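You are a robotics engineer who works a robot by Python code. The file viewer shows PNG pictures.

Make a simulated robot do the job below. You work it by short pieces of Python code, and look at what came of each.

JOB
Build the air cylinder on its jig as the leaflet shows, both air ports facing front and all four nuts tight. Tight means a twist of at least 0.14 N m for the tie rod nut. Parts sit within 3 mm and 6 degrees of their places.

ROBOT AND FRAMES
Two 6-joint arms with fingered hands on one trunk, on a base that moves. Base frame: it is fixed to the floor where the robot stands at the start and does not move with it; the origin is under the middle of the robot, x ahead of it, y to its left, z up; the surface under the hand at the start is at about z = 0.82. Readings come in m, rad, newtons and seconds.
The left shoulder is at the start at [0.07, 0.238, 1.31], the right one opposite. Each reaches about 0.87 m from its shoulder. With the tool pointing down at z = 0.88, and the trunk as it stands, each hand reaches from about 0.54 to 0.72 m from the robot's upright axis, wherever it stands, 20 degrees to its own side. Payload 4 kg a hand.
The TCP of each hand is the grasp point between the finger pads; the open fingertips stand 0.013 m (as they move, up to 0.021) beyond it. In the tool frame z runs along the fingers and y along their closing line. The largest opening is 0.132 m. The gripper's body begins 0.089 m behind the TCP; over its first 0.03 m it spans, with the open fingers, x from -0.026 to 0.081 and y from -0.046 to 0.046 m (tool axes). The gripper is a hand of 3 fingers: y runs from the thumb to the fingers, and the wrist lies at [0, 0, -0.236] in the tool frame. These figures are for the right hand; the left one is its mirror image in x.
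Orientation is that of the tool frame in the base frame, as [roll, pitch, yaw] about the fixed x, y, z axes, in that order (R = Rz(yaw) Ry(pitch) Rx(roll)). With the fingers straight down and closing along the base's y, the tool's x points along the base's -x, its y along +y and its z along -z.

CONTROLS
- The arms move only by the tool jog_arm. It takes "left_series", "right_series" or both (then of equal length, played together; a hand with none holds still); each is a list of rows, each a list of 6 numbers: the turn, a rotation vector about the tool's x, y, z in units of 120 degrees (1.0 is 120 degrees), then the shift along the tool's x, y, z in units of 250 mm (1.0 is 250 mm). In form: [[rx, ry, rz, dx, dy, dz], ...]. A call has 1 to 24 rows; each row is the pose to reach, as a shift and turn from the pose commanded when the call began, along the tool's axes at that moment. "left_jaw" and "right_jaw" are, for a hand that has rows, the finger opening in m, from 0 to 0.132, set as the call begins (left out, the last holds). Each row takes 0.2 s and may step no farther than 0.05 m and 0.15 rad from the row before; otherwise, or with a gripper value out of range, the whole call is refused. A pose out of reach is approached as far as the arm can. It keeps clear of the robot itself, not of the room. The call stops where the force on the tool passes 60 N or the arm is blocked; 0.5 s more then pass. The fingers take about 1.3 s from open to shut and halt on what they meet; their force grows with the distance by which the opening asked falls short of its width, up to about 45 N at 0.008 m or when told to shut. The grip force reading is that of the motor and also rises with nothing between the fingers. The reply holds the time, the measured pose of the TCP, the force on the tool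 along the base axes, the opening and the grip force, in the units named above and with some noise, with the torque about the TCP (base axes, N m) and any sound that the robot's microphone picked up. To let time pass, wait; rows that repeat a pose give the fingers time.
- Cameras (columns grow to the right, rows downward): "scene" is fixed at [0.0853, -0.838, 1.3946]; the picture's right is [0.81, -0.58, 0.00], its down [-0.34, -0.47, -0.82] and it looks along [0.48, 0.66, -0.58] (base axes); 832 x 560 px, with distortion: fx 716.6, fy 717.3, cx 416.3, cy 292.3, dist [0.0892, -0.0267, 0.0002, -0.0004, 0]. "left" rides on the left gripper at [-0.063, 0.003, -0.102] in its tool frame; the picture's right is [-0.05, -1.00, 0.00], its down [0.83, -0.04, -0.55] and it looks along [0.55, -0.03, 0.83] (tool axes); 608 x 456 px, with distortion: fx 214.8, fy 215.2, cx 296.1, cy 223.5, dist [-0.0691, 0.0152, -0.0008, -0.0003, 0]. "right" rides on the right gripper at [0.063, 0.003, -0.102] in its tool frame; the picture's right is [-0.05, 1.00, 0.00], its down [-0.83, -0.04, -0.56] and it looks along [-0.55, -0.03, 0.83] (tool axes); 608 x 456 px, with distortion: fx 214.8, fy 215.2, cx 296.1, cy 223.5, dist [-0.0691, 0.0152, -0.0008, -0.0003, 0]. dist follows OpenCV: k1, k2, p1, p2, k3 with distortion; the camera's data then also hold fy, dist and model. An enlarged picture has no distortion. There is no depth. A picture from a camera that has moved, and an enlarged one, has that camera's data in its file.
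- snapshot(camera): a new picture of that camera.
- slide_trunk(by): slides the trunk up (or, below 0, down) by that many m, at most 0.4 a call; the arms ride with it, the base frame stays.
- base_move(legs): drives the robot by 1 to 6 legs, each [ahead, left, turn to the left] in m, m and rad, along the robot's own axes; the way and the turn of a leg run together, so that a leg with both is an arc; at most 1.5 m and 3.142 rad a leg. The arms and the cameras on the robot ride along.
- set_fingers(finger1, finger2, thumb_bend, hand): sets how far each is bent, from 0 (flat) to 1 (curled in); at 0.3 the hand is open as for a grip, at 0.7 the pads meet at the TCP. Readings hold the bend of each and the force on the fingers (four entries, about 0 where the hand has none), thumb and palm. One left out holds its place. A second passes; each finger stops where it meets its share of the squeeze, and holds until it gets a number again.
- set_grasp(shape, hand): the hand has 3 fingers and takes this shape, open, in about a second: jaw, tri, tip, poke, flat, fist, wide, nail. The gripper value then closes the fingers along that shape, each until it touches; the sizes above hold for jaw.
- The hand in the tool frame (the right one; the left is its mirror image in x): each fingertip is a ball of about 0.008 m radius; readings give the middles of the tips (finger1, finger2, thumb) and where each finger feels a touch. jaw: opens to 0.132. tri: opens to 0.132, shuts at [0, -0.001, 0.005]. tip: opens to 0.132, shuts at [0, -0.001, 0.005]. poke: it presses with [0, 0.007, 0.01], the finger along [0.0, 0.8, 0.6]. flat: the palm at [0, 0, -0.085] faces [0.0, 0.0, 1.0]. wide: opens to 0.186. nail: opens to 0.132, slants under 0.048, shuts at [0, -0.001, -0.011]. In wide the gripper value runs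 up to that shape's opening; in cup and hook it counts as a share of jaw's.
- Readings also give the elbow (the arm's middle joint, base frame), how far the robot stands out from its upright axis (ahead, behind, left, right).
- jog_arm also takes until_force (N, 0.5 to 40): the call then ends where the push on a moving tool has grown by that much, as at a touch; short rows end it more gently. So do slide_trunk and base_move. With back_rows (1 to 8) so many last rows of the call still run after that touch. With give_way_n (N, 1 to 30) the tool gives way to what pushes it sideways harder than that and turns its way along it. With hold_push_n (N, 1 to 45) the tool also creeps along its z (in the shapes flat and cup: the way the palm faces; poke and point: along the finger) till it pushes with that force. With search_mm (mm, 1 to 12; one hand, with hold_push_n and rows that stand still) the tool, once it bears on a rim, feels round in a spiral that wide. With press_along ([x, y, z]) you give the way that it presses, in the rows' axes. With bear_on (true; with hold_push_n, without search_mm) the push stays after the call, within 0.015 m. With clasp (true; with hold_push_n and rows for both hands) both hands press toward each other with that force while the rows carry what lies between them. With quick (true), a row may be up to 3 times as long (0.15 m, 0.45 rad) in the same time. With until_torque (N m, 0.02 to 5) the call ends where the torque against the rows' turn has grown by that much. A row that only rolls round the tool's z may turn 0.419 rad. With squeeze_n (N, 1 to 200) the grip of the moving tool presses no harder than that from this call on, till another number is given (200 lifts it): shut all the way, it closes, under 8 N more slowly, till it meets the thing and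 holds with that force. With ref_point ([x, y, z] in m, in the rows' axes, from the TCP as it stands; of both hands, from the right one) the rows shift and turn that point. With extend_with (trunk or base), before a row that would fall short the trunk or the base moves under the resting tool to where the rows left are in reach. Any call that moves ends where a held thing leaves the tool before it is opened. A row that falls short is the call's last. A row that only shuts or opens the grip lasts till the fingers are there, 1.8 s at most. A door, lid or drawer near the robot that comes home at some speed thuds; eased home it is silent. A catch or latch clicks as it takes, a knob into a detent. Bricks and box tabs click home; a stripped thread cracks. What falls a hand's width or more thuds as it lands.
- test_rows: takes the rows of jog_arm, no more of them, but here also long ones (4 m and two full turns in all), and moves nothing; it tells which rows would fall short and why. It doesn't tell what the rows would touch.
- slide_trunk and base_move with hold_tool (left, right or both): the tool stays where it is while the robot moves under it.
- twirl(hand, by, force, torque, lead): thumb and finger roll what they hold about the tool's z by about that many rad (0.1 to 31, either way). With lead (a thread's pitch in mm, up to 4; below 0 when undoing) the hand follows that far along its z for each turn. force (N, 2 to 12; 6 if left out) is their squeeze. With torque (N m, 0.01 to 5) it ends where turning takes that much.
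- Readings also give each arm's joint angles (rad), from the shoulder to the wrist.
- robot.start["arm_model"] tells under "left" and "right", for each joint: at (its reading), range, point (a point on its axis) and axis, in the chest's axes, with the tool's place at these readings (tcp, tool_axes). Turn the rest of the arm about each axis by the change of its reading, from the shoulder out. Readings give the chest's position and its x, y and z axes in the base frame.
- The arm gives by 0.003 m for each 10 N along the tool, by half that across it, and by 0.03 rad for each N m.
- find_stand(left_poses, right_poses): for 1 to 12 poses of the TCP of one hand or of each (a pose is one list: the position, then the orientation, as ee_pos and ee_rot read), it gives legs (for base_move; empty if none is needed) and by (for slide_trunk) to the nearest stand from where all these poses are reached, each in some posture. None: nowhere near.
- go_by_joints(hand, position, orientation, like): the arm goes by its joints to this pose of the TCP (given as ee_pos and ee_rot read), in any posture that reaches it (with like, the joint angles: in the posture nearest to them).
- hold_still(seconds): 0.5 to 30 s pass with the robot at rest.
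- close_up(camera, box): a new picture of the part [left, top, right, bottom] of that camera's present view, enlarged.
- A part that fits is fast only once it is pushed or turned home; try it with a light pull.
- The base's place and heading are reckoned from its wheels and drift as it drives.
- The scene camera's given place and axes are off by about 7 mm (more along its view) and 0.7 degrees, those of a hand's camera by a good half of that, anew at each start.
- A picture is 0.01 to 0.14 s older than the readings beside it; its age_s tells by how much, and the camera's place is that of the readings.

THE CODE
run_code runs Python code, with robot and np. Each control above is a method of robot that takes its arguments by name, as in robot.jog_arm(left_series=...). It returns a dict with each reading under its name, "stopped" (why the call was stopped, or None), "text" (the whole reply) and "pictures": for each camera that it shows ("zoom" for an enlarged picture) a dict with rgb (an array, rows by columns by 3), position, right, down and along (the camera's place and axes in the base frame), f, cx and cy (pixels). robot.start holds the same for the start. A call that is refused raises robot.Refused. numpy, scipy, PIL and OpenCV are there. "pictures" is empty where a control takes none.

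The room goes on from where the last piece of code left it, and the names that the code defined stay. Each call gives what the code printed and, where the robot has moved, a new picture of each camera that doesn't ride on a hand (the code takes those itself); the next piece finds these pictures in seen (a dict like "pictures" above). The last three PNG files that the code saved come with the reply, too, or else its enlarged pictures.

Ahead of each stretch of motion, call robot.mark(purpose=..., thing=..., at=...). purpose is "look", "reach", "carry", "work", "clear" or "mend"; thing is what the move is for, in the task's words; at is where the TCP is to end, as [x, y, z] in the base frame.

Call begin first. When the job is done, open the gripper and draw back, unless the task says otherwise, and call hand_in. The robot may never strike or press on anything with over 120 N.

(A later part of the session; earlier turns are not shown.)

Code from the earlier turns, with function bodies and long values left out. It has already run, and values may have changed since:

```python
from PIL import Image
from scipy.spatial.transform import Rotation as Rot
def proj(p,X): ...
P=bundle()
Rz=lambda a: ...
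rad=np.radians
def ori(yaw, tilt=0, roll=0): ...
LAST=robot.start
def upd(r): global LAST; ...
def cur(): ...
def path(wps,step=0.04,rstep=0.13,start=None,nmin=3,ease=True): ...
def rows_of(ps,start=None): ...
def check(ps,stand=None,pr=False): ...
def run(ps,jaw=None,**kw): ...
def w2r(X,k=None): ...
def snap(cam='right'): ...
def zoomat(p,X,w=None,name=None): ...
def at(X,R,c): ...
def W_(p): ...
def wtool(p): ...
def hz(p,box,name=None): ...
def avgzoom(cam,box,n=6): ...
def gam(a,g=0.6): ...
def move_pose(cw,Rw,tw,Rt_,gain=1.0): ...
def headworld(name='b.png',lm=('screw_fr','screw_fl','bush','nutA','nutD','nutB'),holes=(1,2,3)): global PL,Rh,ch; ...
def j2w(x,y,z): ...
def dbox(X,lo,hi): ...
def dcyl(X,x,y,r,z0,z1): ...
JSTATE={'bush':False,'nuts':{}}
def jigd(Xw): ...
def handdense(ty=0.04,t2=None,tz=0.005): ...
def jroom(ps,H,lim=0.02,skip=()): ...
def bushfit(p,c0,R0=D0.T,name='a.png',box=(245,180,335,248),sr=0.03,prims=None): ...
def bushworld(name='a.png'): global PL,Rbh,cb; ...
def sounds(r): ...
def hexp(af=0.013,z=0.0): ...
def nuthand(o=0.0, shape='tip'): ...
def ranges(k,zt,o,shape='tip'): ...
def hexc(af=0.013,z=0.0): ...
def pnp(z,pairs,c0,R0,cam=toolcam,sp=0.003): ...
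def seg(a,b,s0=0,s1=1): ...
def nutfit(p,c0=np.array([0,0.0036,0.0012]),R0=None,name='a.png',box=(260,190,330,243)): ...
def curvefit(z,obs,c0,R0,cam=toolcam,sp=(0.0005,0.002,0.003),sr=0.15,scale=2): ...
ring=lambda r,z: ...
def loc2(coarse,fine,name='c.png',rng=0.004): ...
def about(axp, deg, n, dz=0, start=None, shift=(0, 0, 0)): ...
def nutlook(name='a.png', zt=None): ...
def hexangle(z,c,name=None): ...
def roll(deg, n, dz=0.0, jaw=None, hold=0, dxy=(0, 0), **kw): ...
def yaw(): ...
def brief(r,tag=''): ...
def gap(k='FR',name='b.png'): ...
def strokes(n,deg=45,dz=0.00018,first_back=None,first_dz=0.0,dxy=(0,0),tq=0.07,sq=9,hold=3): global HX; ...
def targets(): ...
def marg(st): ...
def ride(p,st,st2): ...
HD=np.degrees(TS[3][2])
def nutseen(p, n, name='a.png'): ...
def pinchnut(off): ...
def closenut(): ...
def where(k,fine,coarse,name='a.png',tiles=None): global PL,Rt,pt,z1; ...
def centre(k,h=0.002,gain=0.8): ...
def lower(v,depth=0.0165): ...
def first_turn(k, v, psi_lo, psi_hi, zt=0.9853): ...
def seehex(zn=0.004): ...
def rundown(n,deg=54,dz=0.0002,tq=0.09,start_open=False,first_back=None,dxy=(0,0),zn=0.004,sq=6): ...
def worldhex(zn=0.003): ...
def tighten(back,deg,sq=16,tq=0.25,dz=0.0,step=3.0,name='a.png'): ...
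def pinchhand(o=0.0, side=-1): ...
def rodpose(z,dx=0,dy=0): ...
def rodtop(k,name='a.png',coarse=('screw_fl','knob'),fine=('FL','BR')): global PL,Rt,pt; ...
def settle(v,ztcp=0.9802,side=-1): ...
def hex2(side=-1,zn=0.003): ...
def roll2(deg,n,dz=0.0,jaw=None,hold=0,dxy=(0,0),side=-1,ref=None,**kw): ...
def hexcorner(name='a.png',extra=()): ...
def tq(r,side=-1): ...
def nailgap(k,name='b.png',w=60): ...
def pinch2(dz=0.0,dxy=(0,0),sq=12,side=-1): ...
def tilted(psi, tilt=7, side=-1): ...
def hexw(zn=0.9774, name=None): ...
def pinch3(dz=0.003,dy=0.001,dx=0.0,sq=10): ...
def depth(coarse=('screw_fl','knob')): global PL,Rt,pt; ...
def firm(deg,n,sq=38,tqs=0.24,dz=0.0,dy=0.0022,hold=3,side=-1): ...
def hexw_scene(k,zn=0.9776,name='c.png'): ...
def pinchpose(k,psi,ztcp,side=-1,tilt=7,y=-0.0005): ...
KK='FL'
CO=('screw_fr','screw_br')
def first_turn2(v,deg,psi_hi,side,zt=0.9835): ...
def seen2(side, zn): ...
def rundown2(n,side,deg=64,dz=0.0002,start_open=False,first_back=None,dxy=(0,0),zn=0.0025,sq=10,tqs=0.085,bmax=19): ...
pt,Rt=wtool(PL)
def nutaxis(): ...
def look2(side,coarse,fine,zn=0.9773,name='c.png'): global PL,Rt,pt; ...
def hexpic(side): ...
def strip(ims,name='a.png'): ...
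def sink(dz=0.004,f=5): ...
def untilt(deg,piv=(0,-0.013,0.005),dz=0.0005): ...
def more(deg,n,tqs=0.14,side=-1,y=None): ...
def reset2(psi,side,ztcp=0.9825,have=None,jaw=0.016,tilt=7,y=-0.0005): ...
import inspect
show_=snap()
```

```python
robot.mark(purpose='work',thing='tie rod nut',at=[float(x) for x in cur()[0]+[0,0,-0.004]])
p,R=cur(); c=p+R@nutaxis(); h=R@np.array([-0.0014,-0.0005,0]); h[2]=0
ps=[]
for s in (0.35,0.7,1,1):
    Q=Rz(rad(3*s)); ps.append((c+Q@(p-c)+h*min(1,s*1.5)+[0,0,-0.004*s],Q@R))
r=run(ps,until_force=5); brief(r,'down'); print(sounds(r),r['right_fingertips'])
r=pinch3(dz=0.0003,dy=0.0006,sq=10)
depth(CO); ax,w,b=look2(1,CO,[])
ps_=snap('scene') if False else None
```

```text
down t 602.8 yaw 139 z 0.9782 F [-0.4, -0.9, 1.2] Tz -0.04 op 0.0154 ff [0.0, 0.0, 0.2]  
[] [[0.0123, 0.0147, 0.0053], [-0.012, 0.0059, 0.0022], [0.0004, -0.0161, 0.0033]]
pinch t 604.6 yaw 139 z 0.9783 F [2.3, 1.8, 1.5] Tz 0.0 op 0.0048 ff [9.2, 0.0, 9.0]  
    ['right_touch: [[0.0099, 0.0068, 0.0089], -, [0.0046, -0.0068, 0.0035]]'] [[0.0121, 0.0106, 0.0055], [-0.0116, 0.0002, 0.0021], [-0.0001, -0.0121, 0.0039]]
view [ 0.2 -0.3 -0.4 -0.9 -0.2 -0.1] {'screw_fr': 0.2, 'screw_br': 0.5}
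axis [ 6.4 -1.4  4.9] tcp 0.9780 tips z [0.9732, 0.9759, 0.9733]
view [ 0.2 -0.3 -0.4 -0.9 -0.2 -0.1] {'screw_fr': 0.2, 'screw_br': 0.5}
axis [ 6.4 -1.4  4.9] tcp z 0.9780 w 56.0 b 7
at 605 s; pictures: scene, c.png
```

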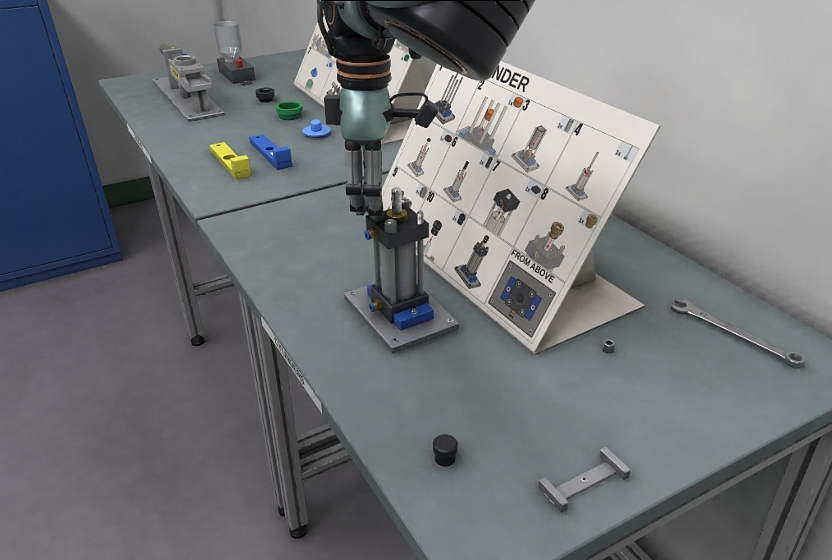

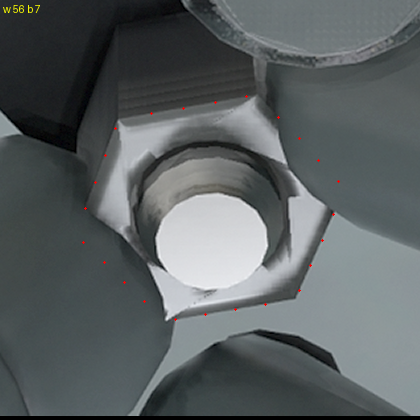

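```python
r=firm(12,2,sq=34,dy=0.0012,dz=0.0,side=1)
ax,w,b=look2(1,CO,[])
```

```text
turn t 606.2 yaw 131 z 0.9791 F [0.0, 3.2, -0.2] Tz 0.06 op 0.0038 ff [25.4, 0.0, 32.9]  stopped in row 5 (right hand): the torque grew by the amount asked; the commanded pose is 
    ['right_touch: [[0.0104, 0.0065, 0.0066], -, [0.002, -0.0067, 0.0037]]'] [[0.0118, 0.0103, 0.005], [-0.0118, -0.0061, -0.001], [0.0002, -0.0098, 0.0033]] grip 34.1 tq 0.049 stopped in row 5 (right hand): the torque grew by the amount asked; the commanded pose is now the measured one
view [-0.  -0.3 -0.4 -0.7 -0.   0. ] {'screw_fr': 0.3, 'screw_br': 0.5}
axis [ 7.7 -1.   4.9] tcp z 0.9783 w 55.0 b 14
at 606 s; pictures: scene, c.png
```

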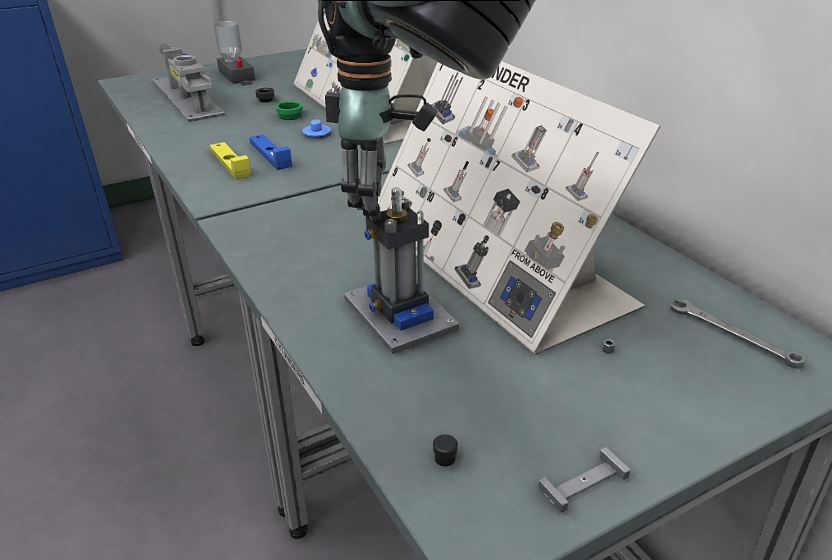

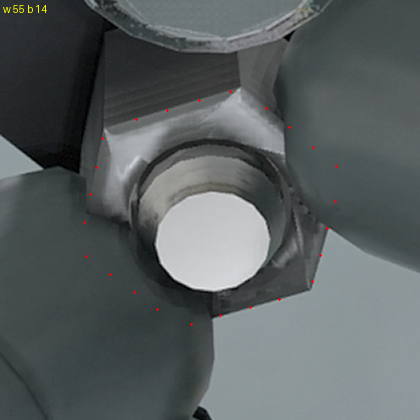

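```python
def meas():
    return np.array(LAST['right_ee_pos']),Rot.from_euler('xyz',LAST['right_ee_rot']).as_matrix()
pm,Rm=meas(); p,R=cur(); print('cmd-meas',np.round((p-pm)*1e3,1))
def recentre(psi,want,tilt=4,jaw=0.014,dz=0.0):
    pm,Rm=meas(); c=pm+Rm@nutaxis(); Rg=tilted(psi,tilt); g=c-Rg@np.array([want[0],want[1],0.005]); p,R=cur(); g[2]=pm[2]+dz
    r=run([(p,R)]+path([(g,Rg)],step=0.002,rstep=0.08,ease=False)+[(g,Rg)],jaw=jaw,squeeze_n=4); brief(r,'back'); print('   ',sounds(r),r['right_fingertips']); return r
def offn(side):
    t=np.array(LAST['right_fingertips']); f=t[0 if side>0 else 1][:2]; th=t[2][:2]; u=(f-th)/np.linalg.norm(f-th); n=np.array([u[1],-u[0]]); a=nutaxis()[:2]-(f+th)/2
    print('off along',round(a@u*1e3,1),'across',round(a@n*1e3,1)); return a@u,a@n
offn(1)
robot.mark(purpose='mend',thing='tie rod nut',at=[float(x) for x in cur()[0]])
r=recentre(140,(0.0053,-0.0004),dz=-0.0005)
ax,w,b=look2(1,CO,[]); offn(1)
```

```text
cmd-meas [0. 0. 0.]
off along -0.3 across 2.1
back t 608.3 yaw 139 z 0.9779 F [0.8, 2.2, 1.1] Tz 0.05 op 0.0117 ff [0.4, 0.1, 1.6]  
    ['right_touch: [[0.0087, 0.0137, 0.0151], -, [0.0039, -0.0086, 0.0046]]'] [[0.012, 0.0154, 0.0042], [-0.0115, 0.0009, 0.0002], [-0.0001, -0.0145, 0.0031]]
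view [ 0.6 -0.3 -0.4 -0.9 -0.5 -0.5] {'screw_fr': 0.1, 'screw_br': 0.7}
axis [ 4.4 -1.1  4.9] tcp z 0.9772 w 56.0 b 8
off along -2.0 across -0.8
at 608 s; pictures: scene, c.png
```

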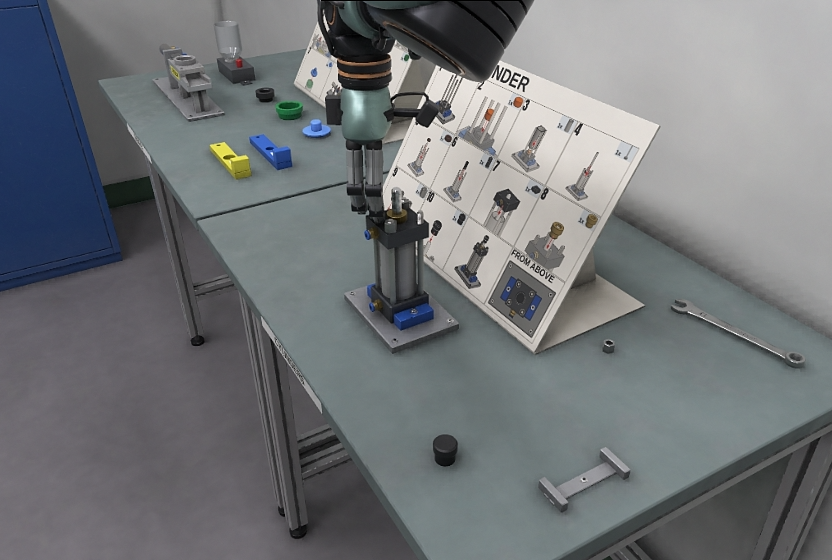

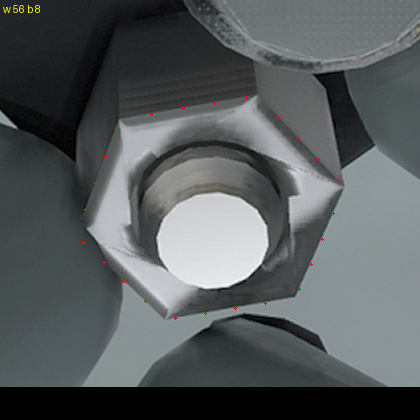

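```python
robot.mark(purpose='work',thing='tie rod nut',at=[float(x) for x in cur()[0]])
p,R=cur(); h=R@np.array([-0.0003,-0.0005,0]); h[2]=0.0004
r=run([(p+h*0.5,R),(p+h,R),(p+h,R)],jaw=0.002,squeeze_n=14); brief(r,'pinch'); print(sounds(r),r['right_fingertips'])
ax,w,b=look2(1,CO,[]); offn(1)
```

```text
pinch t 609.9 yaw 139 z 0.9782 F [1.0, 0.7, -0.1] Tz -0.01 op 0.0035 ff [9.9, 0.0, 10.8]  
['right_touch: [[0.0089, 0.0058, 0.0059], -, [0.0028, -0.0074, 0.0033]]'] [[0.0115, 0.0102, 0.0048], [-0.0121, -0.0044, 0.0019], [0.0001, -0.0126, 0.0029]]
view [ 0.5 -0.3 -0.4 -0.9 -0.5 -0.5] {'screw_fr': 0.1, 'screw_br': 0.7}
axis [ 4.6 -0.8  5. ] tcp z 0.9774 w 55.0 b 7
off along -0.2 across -1.2
at 610 s; pictures: scene, c.png
```

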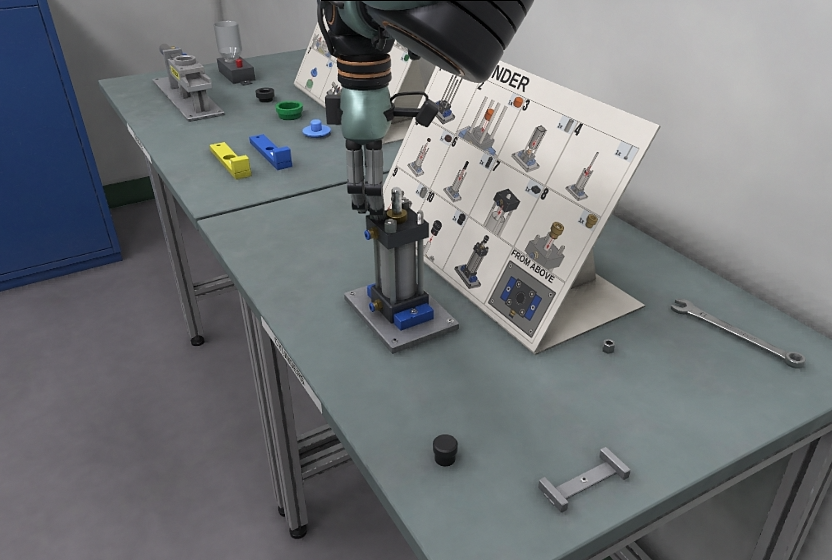

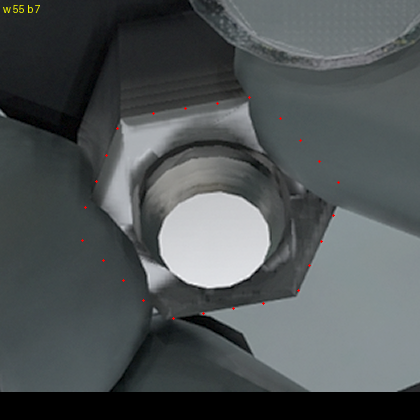

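```python
r=firm(12,3,sq=34,dy=0.0003,dz=0.0,side=1,tqs=0.28)
ax,w,b=look2(1,CO,[]); offn(1)
```

```text
turn t 611.5 yaw 128 z 0.9789 F [4.5, 1.6, 1.0] Tz 0.17 op 0.0028 ff [28.5, 0.0, 39.3]  
    ['right_touch: [[0.0085, 0.0074, 0.0056], -, [0.0012, -0.0073, 0.004]]'] [[0.0115, 0.0102, 0.0048], [-0.0122, -0.0083, 0.0004], [0.0002, -0.0107, 0.0025]] grip 34.4 tq 0.140 None
view [ 0.6 -0.2 -0.5 -1.8 -0.7 -0.5] {'screw_fr': 0.6, 'screw_br': 0.6}
axis [4.1 0.6 5.1] tcp z 0.9778 w 55.0 b 18
off along -0.0 across -1.9
at 611 s; pictures: scene, c.png
```

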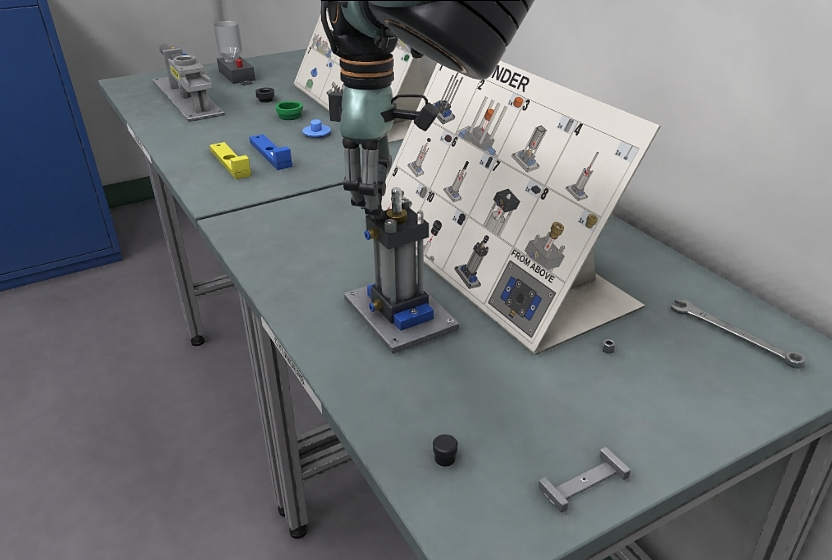

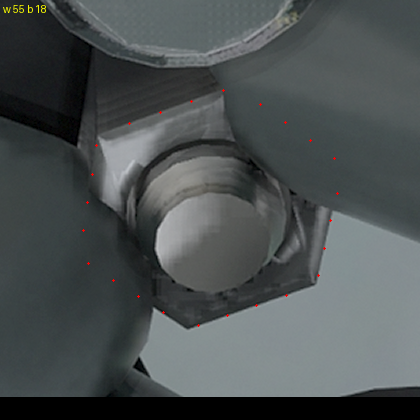

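```python
def meantq(side,n=12):
    T=[];F=[]
    for i in range(n):
        r=robot.snapshot(camera='right'); T.append(r['right_ft_torque']); F.append(r['right_force'])
    T=np.mean(T,0); F=np.mean(F,0); pm,Rm=meas(); rr=Rm@nutaxis(); t=T[2]-np.cross(rr,F)[2]
    print('mean F',np.round(F,1),'T',np.round(T,3),'about nut %.3f'%t,'clock',r['clock'],r['right_fingertips'],r['right_finger forces']); return t
meantq(1)
```

```text
Traceback (most recent call last):
  File "code244", line 7, in <module>
    meantq(1)
    ~~~~~~^^^
  File "code244", line 4, in meantq
    r=robot.snapshot(camera='right'); T.append(r['right_ft_torque']); F.append(r['right_force'])
                                               ~^^^^^^^^^^^^^^^^^^^
KeyError: 'right_ft_torque'
at 611 s; pictures: none, as the robot has not moved
```

```python
def meantq(side,s=1.0):
    r=upd(robot.hold_still(seconds=s)); T=np.array(r['right_ft_torque']); F=np.array(r['right_force']); pm,Rm=meas(); rr=Rm@nutaxis(); t=T[2]-np.cross(rr,F)[2]
    print('mean F',np.round(F,1),'T',np.round(T,3),'about nut %.3f'%t,'clock',r['clock'],r['right_fingertips'],r['right_finger forces']); return r
r=meantq(1); print(r['text'])
ax,w,b=look2(1,CO,[]); offn(1)
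```

```text
mean F [4.  1.  0.7] T [-0.02 -0.02  0.16] about nut 0.143 clock 612.5 [[0.0116, 0.009, 0.0051], [-0.0122, -0.0083, 0.0004], [0.0002, -0.0107, 0.0025]] [27.8, 0.0, 0.0, 0.1, 39.5, 0.0]
clock: 612.5
left_ee_pos: [-0.2215, 0.2384, 1.1136]
left_ee_rot: [3.14, -0.002, -1.745]
left_force: [-0.3, 0.5, 0.2]
left_mean force: [-0.09, 0.12, -0.12]
left_ft_torque: [0.0, 0.0, 0.0]
left_opening: 0.1319
left_grasp_force: 0.0
left_shape: jaw
left_bend: [0.3, 0.3, 0.3]
left_finger forces: [0.0, 0.0, 0.0, 0.0, 0.0, 0.1]
left_fingertips: [[-0.0124, 0.0735, 0.0052], [0.0119, 0.0737, 0.0053], [0.0, -0.0748, 0.0039]]
left_joint angles: [0.897, 0.002, 0.0, 0.901, 0.0, -1.796, 1.571]
left_elbow: [-0.2766, -0.075, 1.3081]
right_ee_pos: [0.4938, -0.1754, 0.9789]
right_ee_rot: [3.071, -0.009, -0.915]
right_force: [4.0, 1.0, 0.7]
right_mean force: [4.26, 1.45, 1.14]
right_ft_torque: [-0.02, -0.02, 0.16]
right_opening: 0.0028
right_grasp_force: 34.1
right_shape: tip
right_bend: [0.69, 0.77, 0.67]
right_finger forces: [27.8, 0.0, 0.0, 0.1, 39.5, 0.0]
right_fingertips: [[0.0116, 0.009, 0.0051], [-0.0122, -0.0083, 0.0004], [0.0002, -0.0107, 0.0025]]
right_touch: [[0.0087, 0.0058, 0.0043], -, [0.0008, -0.0085, 0.0034]]
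right_joint angles: [-0.096, 0.915, 0.0, 1.442, -2.178, 1.457, 0.634]
right_elbow: [0.3927, -0.4538, 1.2903]
trunk travel left (down, up): [-0.932, 0.008]
robot x, y, heading: [-0.1026, -0.4484, 1.394]
stands out: [0.744, 0.271, 0.32, 0.613]
chest position: [-0.0985, -0.4457, 1.4867]
chest axes: [[0.1735, 0.9848, -0.0029], [-0.9848, 0.1735, 0.0017], [0.0022, 0.0026, 1.0]]
view [ 0.6 -0.3 -0.5 -1.7 -0.6 -0.5] {'screw_fr': 0.4, 'screw_br': 0.6}
axis [4.1 0.5 5.1] tcp z 0.9779 w 55.0 b 18
off along 0.3 across -2.2
at 612 s; pictures: scene, c.png
```

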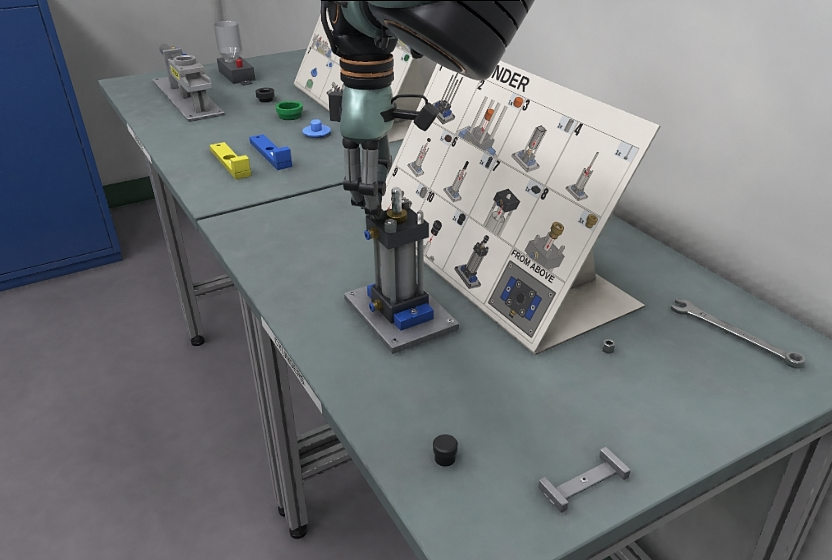

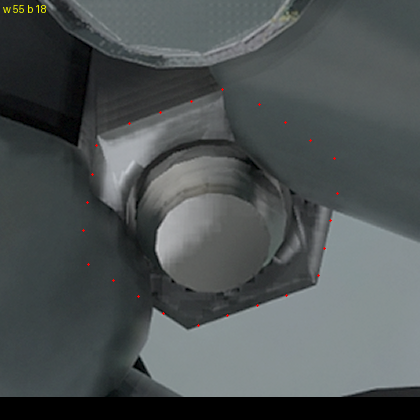

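```python
def more2(deg,n,shift=(0,0),side=1,**kw):
    p,R=cur(); pm,Rm=meas(); c=pm+Rm@nutaxis(); h=R@np.array([shift[0],shift[1],0]); h[2]=0; ps=[]
    for i in range(n):
        s=(i+1)/n; Q=Rz(rad(-deg*s)); ps.append((c+Q@(p+h*min(1,2*s)-c),Q@R))
    r=run(ps,**kw); brief(r,'turn'); F=np.array(r['right_force']); pm,Rm=meas()
    print('   ',sounds(r),r['right_fingertips'],'tq %.3f'%(r['right_ft_torque'][2]-np.cross(Rm@nutaxis(),F)[2]),'F tool',np.round(Rm.T@F,1)); return r
r=more2(6,3,shift=(-0.0016,0.0004),until_torque=0.16)
ax,w,b=look2(1,CO,[]); offn(1)
```

```text
turn t 613.5 yaw 121 z 0.9789 F [9.8, -4.8, 1.6] Tz -0.04 op 0.0019 ff [21.9, 0.1, 30.9]  
    ['right_touch: [[0.0079, 0.0033, 0.0038], -, [-0.0022, -0.0059, 0.0036]]'] [[0.0121, 0.0065, 0.0042], [-0.0119, -0.0099, -0.001], [0.0, -0.0111, 0.0012]] tq -0.073 F tool [ 9.2 -5.8 -1.9]
view [-0.4  0.2 -0.1  0.1  0.3  0.4] {'screw_fr': 0.4, 'screw_br': 0.7}
axis [0.3 1.4 5.1] tcp z 0.9783 w 56.0 b 26
off along -0.2 across -6.8
at 613 s; pictures: scene, c.png
```

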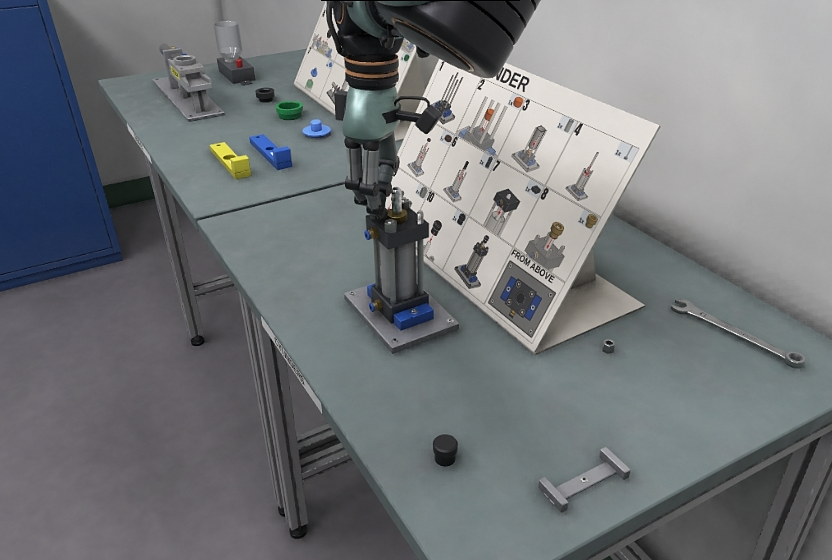

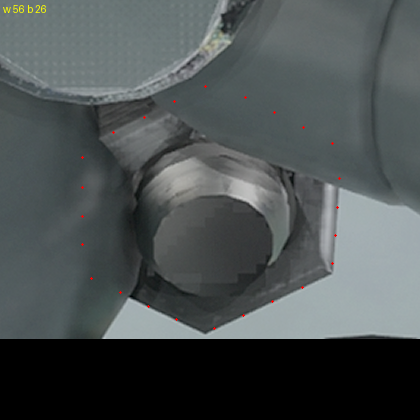

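```python
robot.mark(purpose='mend',thing='tie rod nut',at=[float(x) for x in cur()[0]+[0,0,0.004]])
p,R=cur()
r=run([(p,R),(p+[0,0,0.001],R),(p+[0,0,0.004],R)],jaw=0.018,squeeze_n=4); brief(r,'open'); print(sounds(r),r['right_fingertips'])
ax,w,b=look2(1,CO,[]); offn(1)
ps_=snap('scene') if 'cam' in inspect.signature(snap).parameters or len(inspect.signature(snap).parameters)>0 else seen['scene']
nailgap('FL',w=70)
```

```text
open t 616.1 yaw 121 z 0.9829 F [-0.3, -0.3, -0.1] Tz -0.02 op 0.0169 ff [0.1, 0.1, 0.0] pop 
['heard: pop'] [[0.0121, 0.0168, 0.0054], [-0.0118, 0.0183, 0.0048], [0.0007, -0.0192, 0.0051]]
view [ 0.2 -0.1 -0.1 -0.2 -0.  -0.3] {'screw_fr': 0.4, 'screw_br': 0.6}
axis [ 5.7 -1.4  5. ] tcp z 0.9815 w 57.0 b 27
off along -0.4 across -0.6
at 616 s; pictures: scene, c.png, b.png
```

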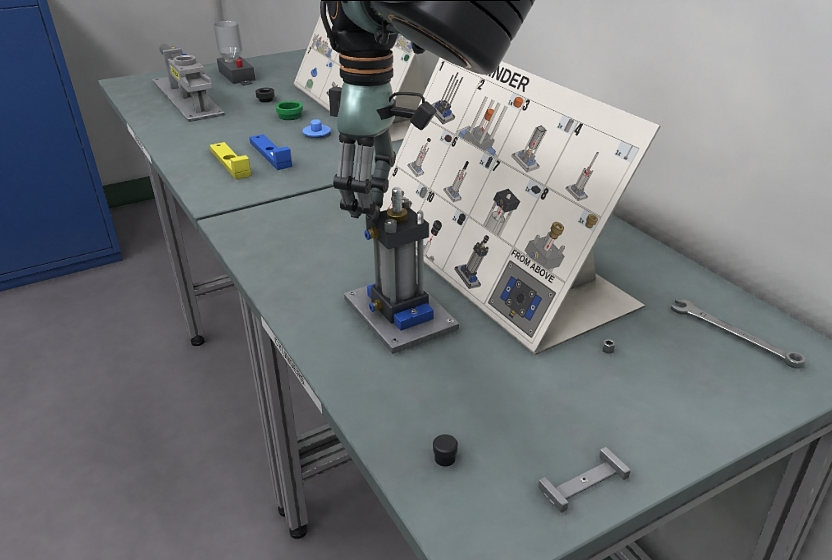

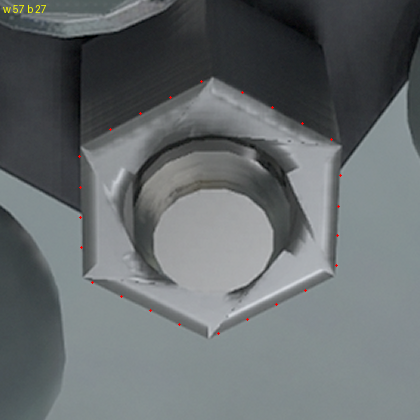

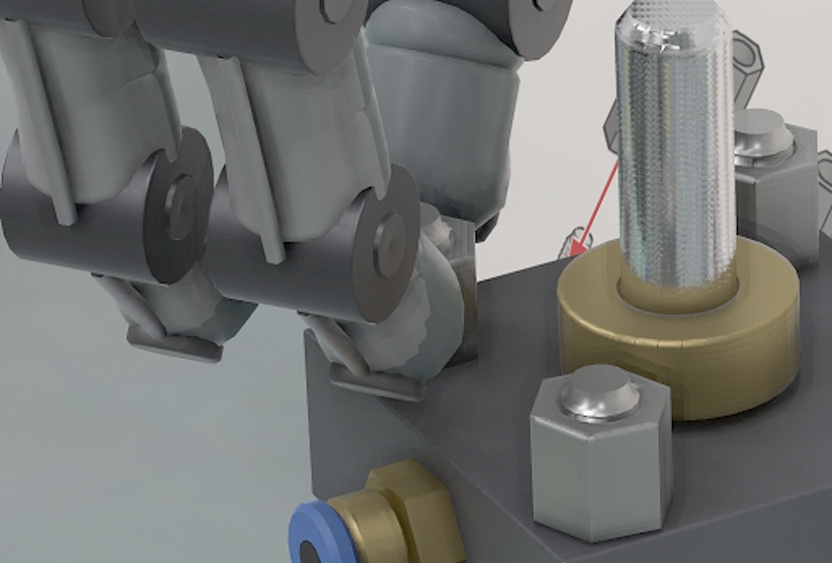

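```python
JSTATE['nuts']={'FR':0.9776,'BL':0.9772,'FL':0.9773}
ROD=np.array([0.5166,-0.1901,1.0066])
p,R=cur(); print('cmd',p,'world tcp',pt, 'w2r(pt)',w2r(pt))
corr=meas()[0]-w2r(pt); print('corr',np.round(corr*1e3,1))
def rodpose2(psi,z,y=0.0):
    Rg=ori(psi-HD); g=w2r(ROD)+corr-Rg@np.array([0,y,0]); g[2]=z; return g,Rg
w1=(p+[0,0,0.012],tilted(121,2)); g0=rodpose2(121,0.997,0.0); w2=((w1[0]+g0[0])/2+[0,0,0.001],ori(121-HD)); g1=rodpose2(85,0.997,0.001)
PS=path([w1,w2,rodpose2(112,0.997,0.0),g1],step=0.012)
print(len(PS),check(PS),jroom([(a-corr,b) for a,b in PS],handdense(0.018)))
print(robot.test_rows(right_series=rows_of(PS,cur()))['text'][:400])
for z in (0.99,0.985): print(z,check([rodpose2(85,z,0.003)]),jroom([(rodpose2(85,z,0.003)[0]-corr,ori(85-HD))],handdense(0.011)))
z=zoomat(ps_,np.r_[ROD[:2],0.968],30); Image.fromarray(gam(z['rgb'],0.55)).save('a.png')
```

```text
cmd [ 0.4923 -0.1736  0.9829] world tcp [ 0.4942 -0.1637  0.9815] w2r(pt) [ 0.4928 -0.1742  0.9815]
corr [-0.5  0.6  1.4]
10 [0.55, 0.59, 0.66, 0.71, 0.74, 0.74, 0.74, 0.74, 0.74, 0.74] {'cap': (0.0104, 0), 'port': (0.0133, 0), 'rod': (0.0039, 3), 'FL': (0.0036, 9), 'FR': (0.0032, 6), 'flange': (0.0083, 3), 'nFR': (0.0048, 6), 'nBL': (0.0059, 3), 'nFL': (0.0032, 0), 'BL': (0.005, 3), 'BR': (0.0117, 9)}
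every row is in reach
right fingertips at the last pose, as now bent (base frame): [[0.497, -0.211, 0.992], [0.5, -0.187, 0.992], [0.533, -0.202, 0.992]]
0.99 [0.73] {'cap': (0.0104, 0), 'rod': (-0.0001, 0), 'FL': (0.0032, 0), 'FR': (0.0034, 0), 'BL': (0.0093, 0), 'BR': (0.0099, 0), 'flange': (0.0005, 0), 'nFR': (0.0017, 0), 'nBL': (0.0069, 0), 'nFL': (0.0017, 0)}
0.985 [0.73] {'cap': (0.0054, 0), 'port': (0.0176, 0), 'rod': (-0.0001, 0), 'FL': (0.0008, 0), 'FR': (0.001, 0), 'BL': (0.0085, 0), 'BR': (0.0091, 0), 'flange': (-0.0043, 0), 'nFR': (-0.0009, 0), 'nBL': (0.0055, 0), 'nFL': (-0.001, 0)}
at 616 s; pictures: scene, a.png
```

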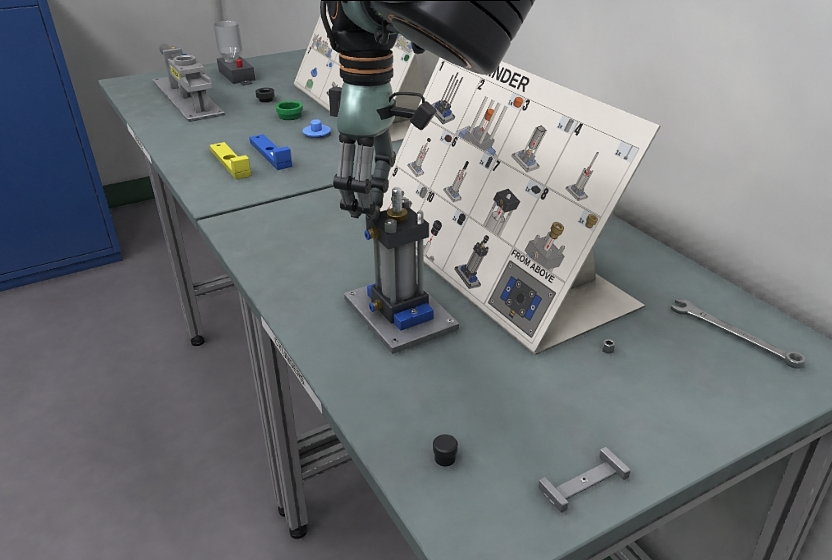

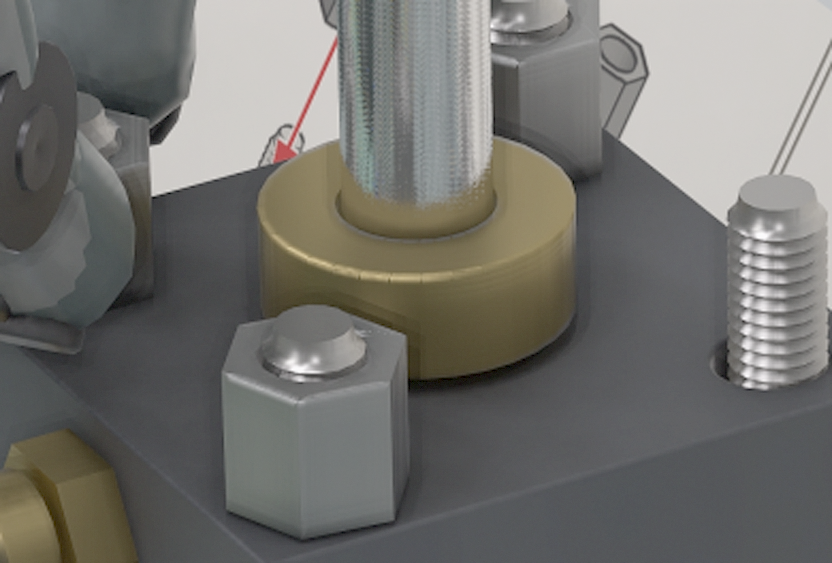

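```python
for psi in (40,48,55,62,70,85,100,115):
    g=rodpose2(psi,0.9865,0.003); o=jroom([(g[0]-corr*[1,1,0],g[1])],handdense(0.011)); print(psi,check([g]),{k:v[0] for k,v in o.items() if k in('BR','nFR','nBL','nFL','flange')})
```

```text
40 [0.74] {'BR': 0.0016, 'flange': -0.0015, 'nFR': 0.0039, 'nBL': 0.0037, 'nFL': 0.0081}
48 [0.74] {'BR': 0.002, 'flange': -0.0015, 'nFR': 0.0024, 'nBL': 0.0054, 'nFL': 0.0063}
55 [0.74] {'BR': 0.0028, 'flange': -0.0015, 'nFR': 0.0014, 'nBL': 0.0071, 'nFL': 0.0049}
62 [0.73] {'BR': 0.0041, 'flange': -0.0015, 'nFR': 0.0006, 'nBL': 0.0087, 'nFL': 0.0035}
70 [0.73] {'BR': 0.0059, 'flange': -0.0015, 'nFR': 0.0002, 'nBL': 0.0096, 'nFL': 0.0022}
85 [0.73] {'BR': 0.0095, 'flange': -0.0015, 'nFR': 0.0006, 'nBL': 0.0061, 'nFL': 0.0005}
100 [0.73] {'BR': 0.0132, 'flange': -0.0015, 'nFR': 0.0023, 'nBL': 0.0031, 'nFL': 0.0}
115 [0.72] {'BR': 0.0099, 'flange': -0.0015, 'nFR': 0.0049, 'nBL': 0.0009, 'nFL': 0.0012}
at 616 s; pictures: none, as the robot has not moved
```

```python
g1=rodpose2(50,0.9975,0.0015)
PS=path([w1,w2,rodpose2(112,0.998,0.0),g1],step=0.013,rstep=0.135)
print(len(PS),min(check(PS)),jroom([(a-corr,b) for a,b in PS],handdense(0.018),lim=0.006))
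robot.mark(purpose='mend',thing='bushing',at=[float(x) for x in g1[0]])
r=run(PS,until_force=None) if False else run(PS); brief(r,'round rod'); print(sounds(r))
PL=loc2(['screw_fl','screw_br'],[],name='c.png'); pt,Rt=wtool(PL); print('rod in tool',np.round(Rt.T@(ROD-pt)*1e3,1),pt)
Image.fromarray(gam(hz(PL,(226,140,366,245))['rgb'],0.6)).save('a.png')
```

```text
14 0.56 {'FL': (0.0042, 9), 'nFL': (0.0036, 0), 'FR': (0.004, 6), 'nFR': (0.0056, 2), 'rod': (0.0036, 3), 'BL': (0.0056, 3), 'BR': (0.0047, 13)}
round rod t 619.2 yaw 50 z 0.9960 F [0.6, -0.4, -0.4] Tz -0.01 op 0.0168 ff [0.0, 0.0, 0.1]  
[]
view [-0.   0.3 -0.5  0.2  0.   0.2] {'screw_fl': 0.7, 'screw_br': 0.8}
rod in tool [  0.6   0.5 -10.5] [ 0.5173 -0.1899  0.9961]
at 619 s; pictures: scene, c.png, a.png
```

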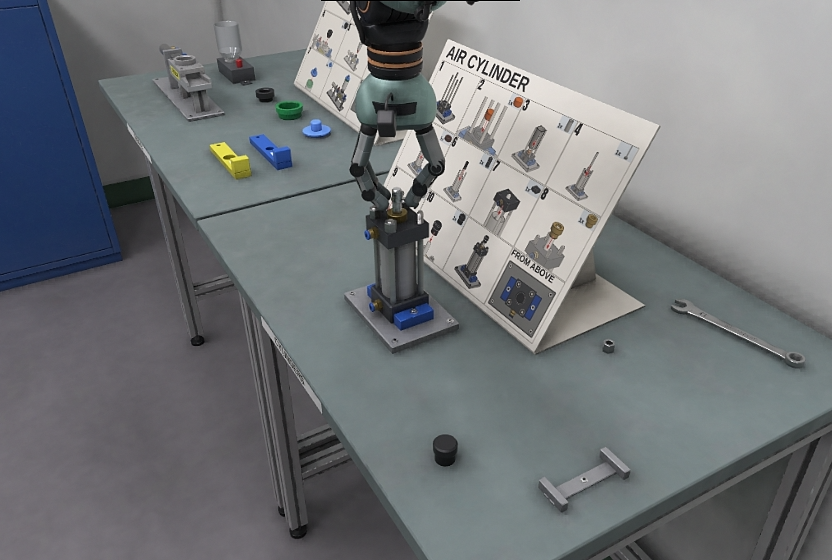

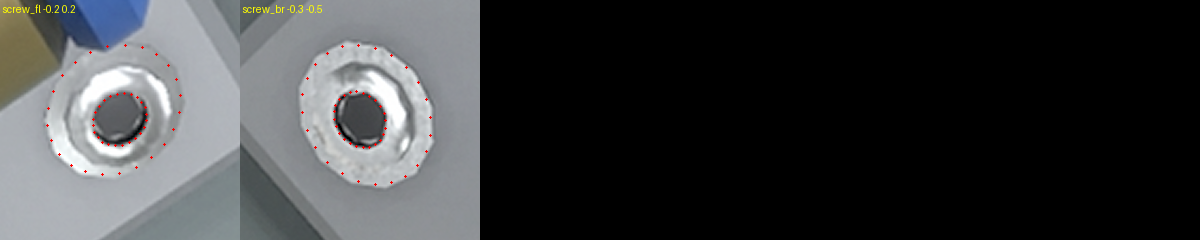

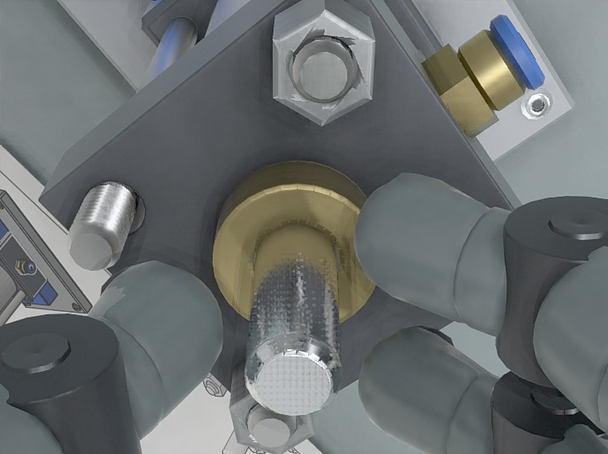

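```python
p,R=cur(); h=R@np.array([0.0005,-0.002,0]); h[2]=0
robot.mark(purpose='mend',thing='bushing',at=[float(x) for x in p+h+[0,0,-0.011]])
r=run([(p+h*0.6+[0,0,-0.001],R),(p+h+[0,0,-0.002],R),(p+h+[0,0,-0.003],R)],jaw=0.003,squeeze_n=3); brief(r,'close'); print(sounds(r),r['right_fingertips'])
p,R=cur()
r=run([(p+[0,0,-z],R) for z in np.arange(0.002,0.0185,0.002)],until_force=24); brief(r,'press'); print(sounds(r),r['right_fingertips'])
ps_=snap('scene'); z=zoomat(ps_,np.r_[ROD[:2],0.972],44); Image.fromarray(gam(z['rgb'],0.55)).save('a.png')
```

```text
close t 620.2 yaw 50 z 0.9946 F [0.6, -0.7, -0.2] Tz 0.0 op 0.0036 ff [1.1, 0.6, 1.5]  
['right_touch: [[0.005, 0.0082, 0.0052], [-0.0044, 0.0066, 0.0059], [-0.0007, -0.0026, 0.004]]'] [[0.0123, 0.0114, 0.0048], [-0.0118, 0.0097, 0.0049], [0.0002, -0.008, 0.0037]]
press t 622.9 yaw 50 z 0.9878 F [0.0, -1.7, 6.9] Tz 0.01 op 0.0049 ff [4.8, 3.2, 3.3] snap stopped in row 9 (right hand): the force on the tool changed by as much as was asked; the 
['right_touch: [[0.0073, 0.0066, 0.008], [-0.0067, 0.0057, 0.0101], [-0.0004, -0.0033, 0.0051]]', 'heard: snap'] [[0.011, 0.0093, 0.0047], [-0.0116, 0.0086, 0.004], [0.0002, -0.008, 0.0037]]
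at 623 s; pictures: scene, a.png
```

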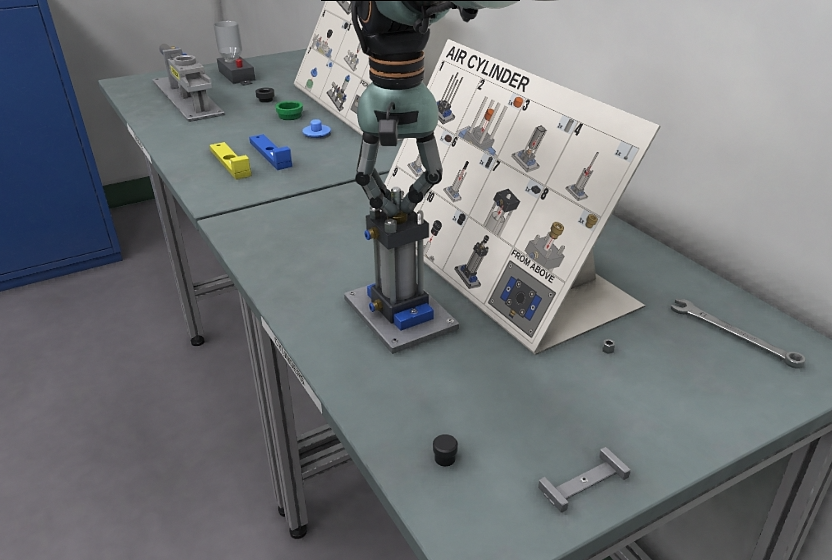

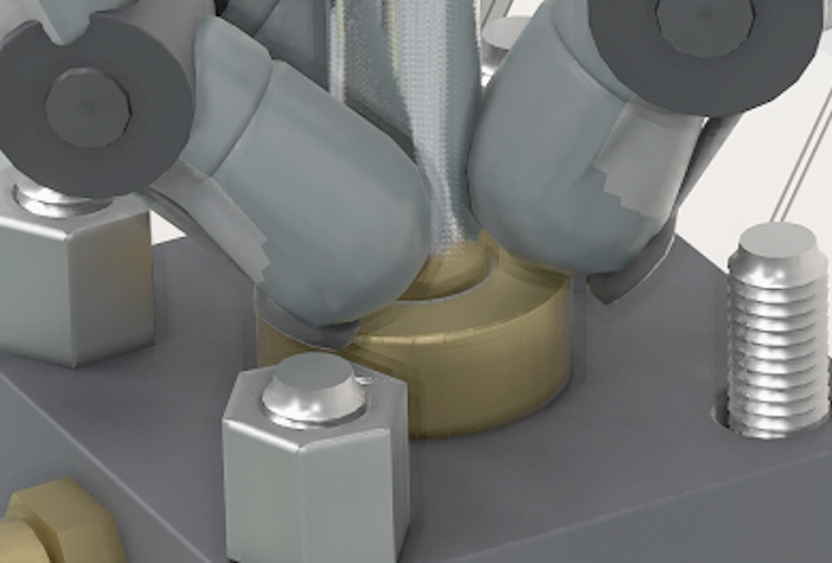

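```python
p,R=cur(); KK='FR'; CO=('screw_fl','screw_br')
g=pinchpose('FR',70,0.9845,-1,tilt=4,y=-0.0005)
w1=(p+[0,0,0.003],R); w2=(np.r_[p[:2],0.9965],R); 
gm=pinchpose('FR',60,0.997,-1,tilt=0,y=-0.0005); w3=((w2[0]+gm[0])/2+[0,0,0.0005],ori(53-HD)); g2=pinchpose('FR',69,0.991,-1,tilt=2,y=-0.0005)
PS=[(p+[0,0,0.001],R),w1]+path([w2,w3,gm,g2,g],start=w1,step=0.011)
print(len(PS),check(PS),jroom(PS[2:],handdense(0.018),lim=0.006))
```

```text
10 [0.74, 0.74, 0.75, 0.77, 0.77, 0.7, 0.66, 0.66, 0.68, 0.69] {'rod': (0.0042, 1), 'BR': (0.0045, 0), 'FL': (0.0058, 1), 'nFR': (0.0029, 7), 'cap': (0.0052, 7)}
at 623 s; pictures: none, as the robot has not moved
```

```python
robot.mark(purpose='reach',thing='tie rod nut',at=[float(x) for x in g[0]])
r=run(PS,jaw=0.018); brief(r,'at FR'); print(sounds(r),r['right_fingertips'])
ax,w,b=look2(-1,CO,[]); offn(-1)
ps_=snap('scene'); z=zoomat(ps_,np.r_[P['FR'][:2]*0.6+ROD[:2]*0.4,0.972],50); Image.fromarray(gam(z['rgb'],0.55)).save('a.png')
```

```text
at FR t 625.1 yaw 69 z 0.9824 F [0.0, -0.6, -0.1] Tz 0.03 op 0.0188 ff [0.1, 0.1, 0.0]  
[] [[0.0123, 0.0173, 0.0055], [-0.0121, 0.0164, 0.0046], [0.0002, -0.0178, 0.0041]]
view [-0.4 -0.3 -0.8 -0.9  0.8  0.4] {'screw_fl': 16.7, 'screw_br': 1.2}
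axis [-6.  0.  5.] tcp z 0.9801 w 46.0 b 5
off along 0.7 across 0.1
at 625 s; pictures: scene, c.png, a.png
```

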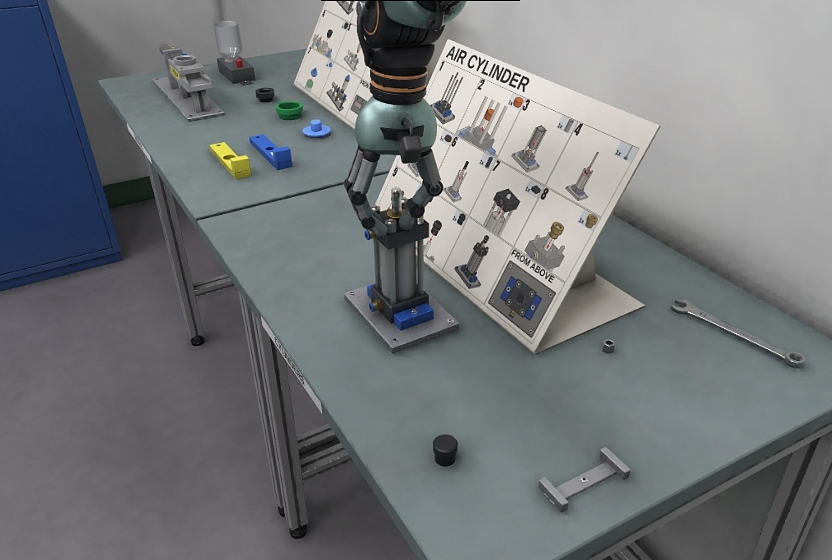

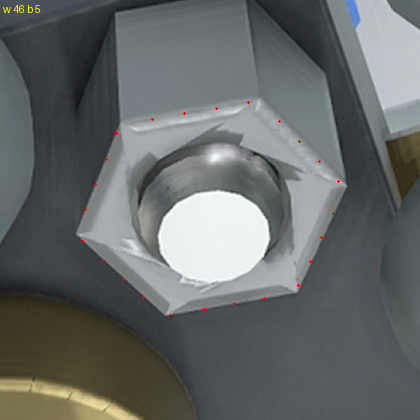

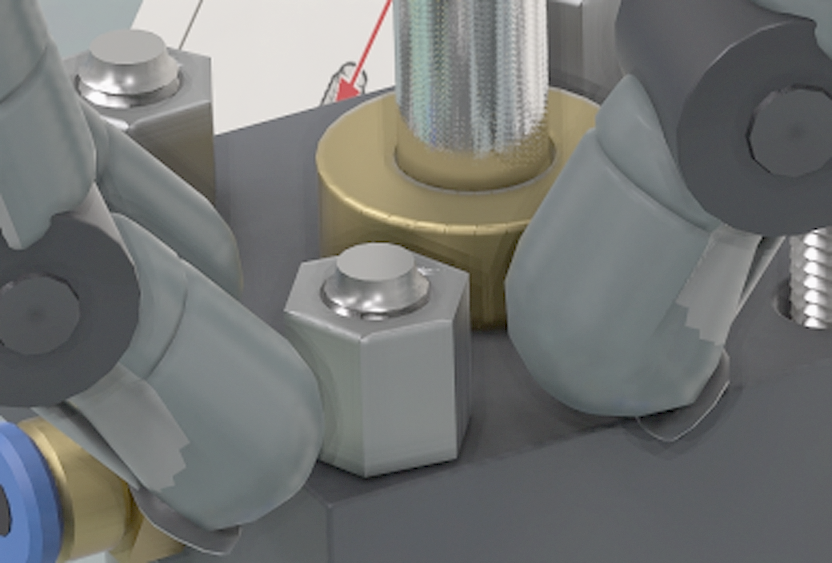

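```python
p_=snap(); Image.fromarray(gam(p_['rgb'],0.7)).save('b.png')
for n in ['screw_fl','screw_fr','screw_br','screw_blue','knob','nutC','cradle','FL','BL','BR']:
    print(n,np.round(proj(W_(p_),P[n][None])[0]))
PL=loc2(['screw_br','screw_fr'],[],name='a.png'); pt,Rt=wtool(PL); print(pt,np.round(nutaxis()*1e3,1))
```

```text
screw_fl [321. 207.]
screw_fr [292. 110.]
screw_br [220. 137.]
screw_blue [263. 148.]
knob [ 244. -506.]
nutC [-16.  32.]
cradle [-2498. -5892.]
FL [313. 273.]
BL [257. 288.]
BR [229. 247.]
view [-0.5 -0.3 -0.6 -0.8  1.1  0.1] {'screw_br': 0.8, 'screw_fr': 0.4}
[ 0.4925 -0.2145  0.9805] [-6.  0.  5.]
at 625 s; pictures: b.png, a.png
```

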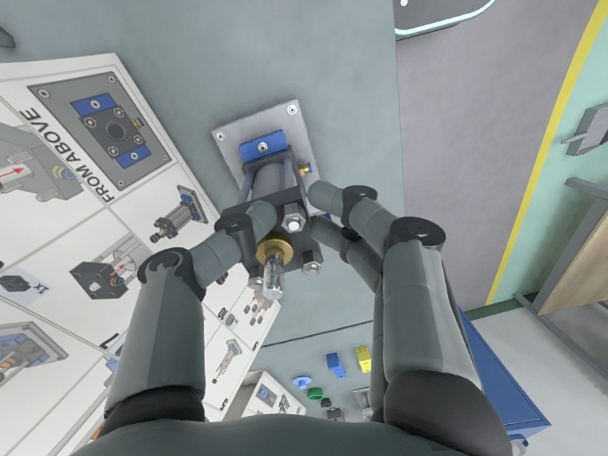

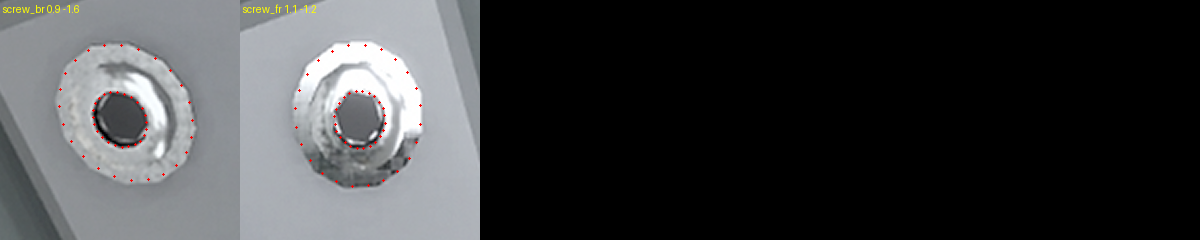

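```python
CO=('screw_br','screw_fr')
PL=loc2(CO,['FR','FL','BL'],name='a.png'); pt,Rt=wtool(PL); print(pt,np.round(nutaxis()*1e3,1),'tips z',[round(float((pt+Rt@t)[2]),4) for t in LAST['right_fingertips']])
H=handdense(0.011); X=pt+H[:,:3]@Rt.T; d=jigd(X)['cap']-H[:,3]; print('closed: cap room',d.min(),H[d.argmin()])
z=zoomat(ps_,np.r_[P['FR'][:2]+[0.012,-0.012],0.968],24); Image.fromarray(gam(z['rgb'],0.55)).save('b.png')
```

```text
view [-0.3 -0.5 -0.7 -0.7  1.3 -0.1] {'screw_br': 0.5, 'screw_fr': 0.7, 'FR': 0.3, 'FL': 0.2, 'BL': 0.2}
[ 0.4924 -0.2144  0.9808] [-5.9 -0.1  5. ] tips z [0.9765, 0.9775, 0.9754]
closed: cap room 0.0018069260184219761 [ 0.     -0.011   0.005   0.0082]
at 625 s; pictures: a.png, b.png
```

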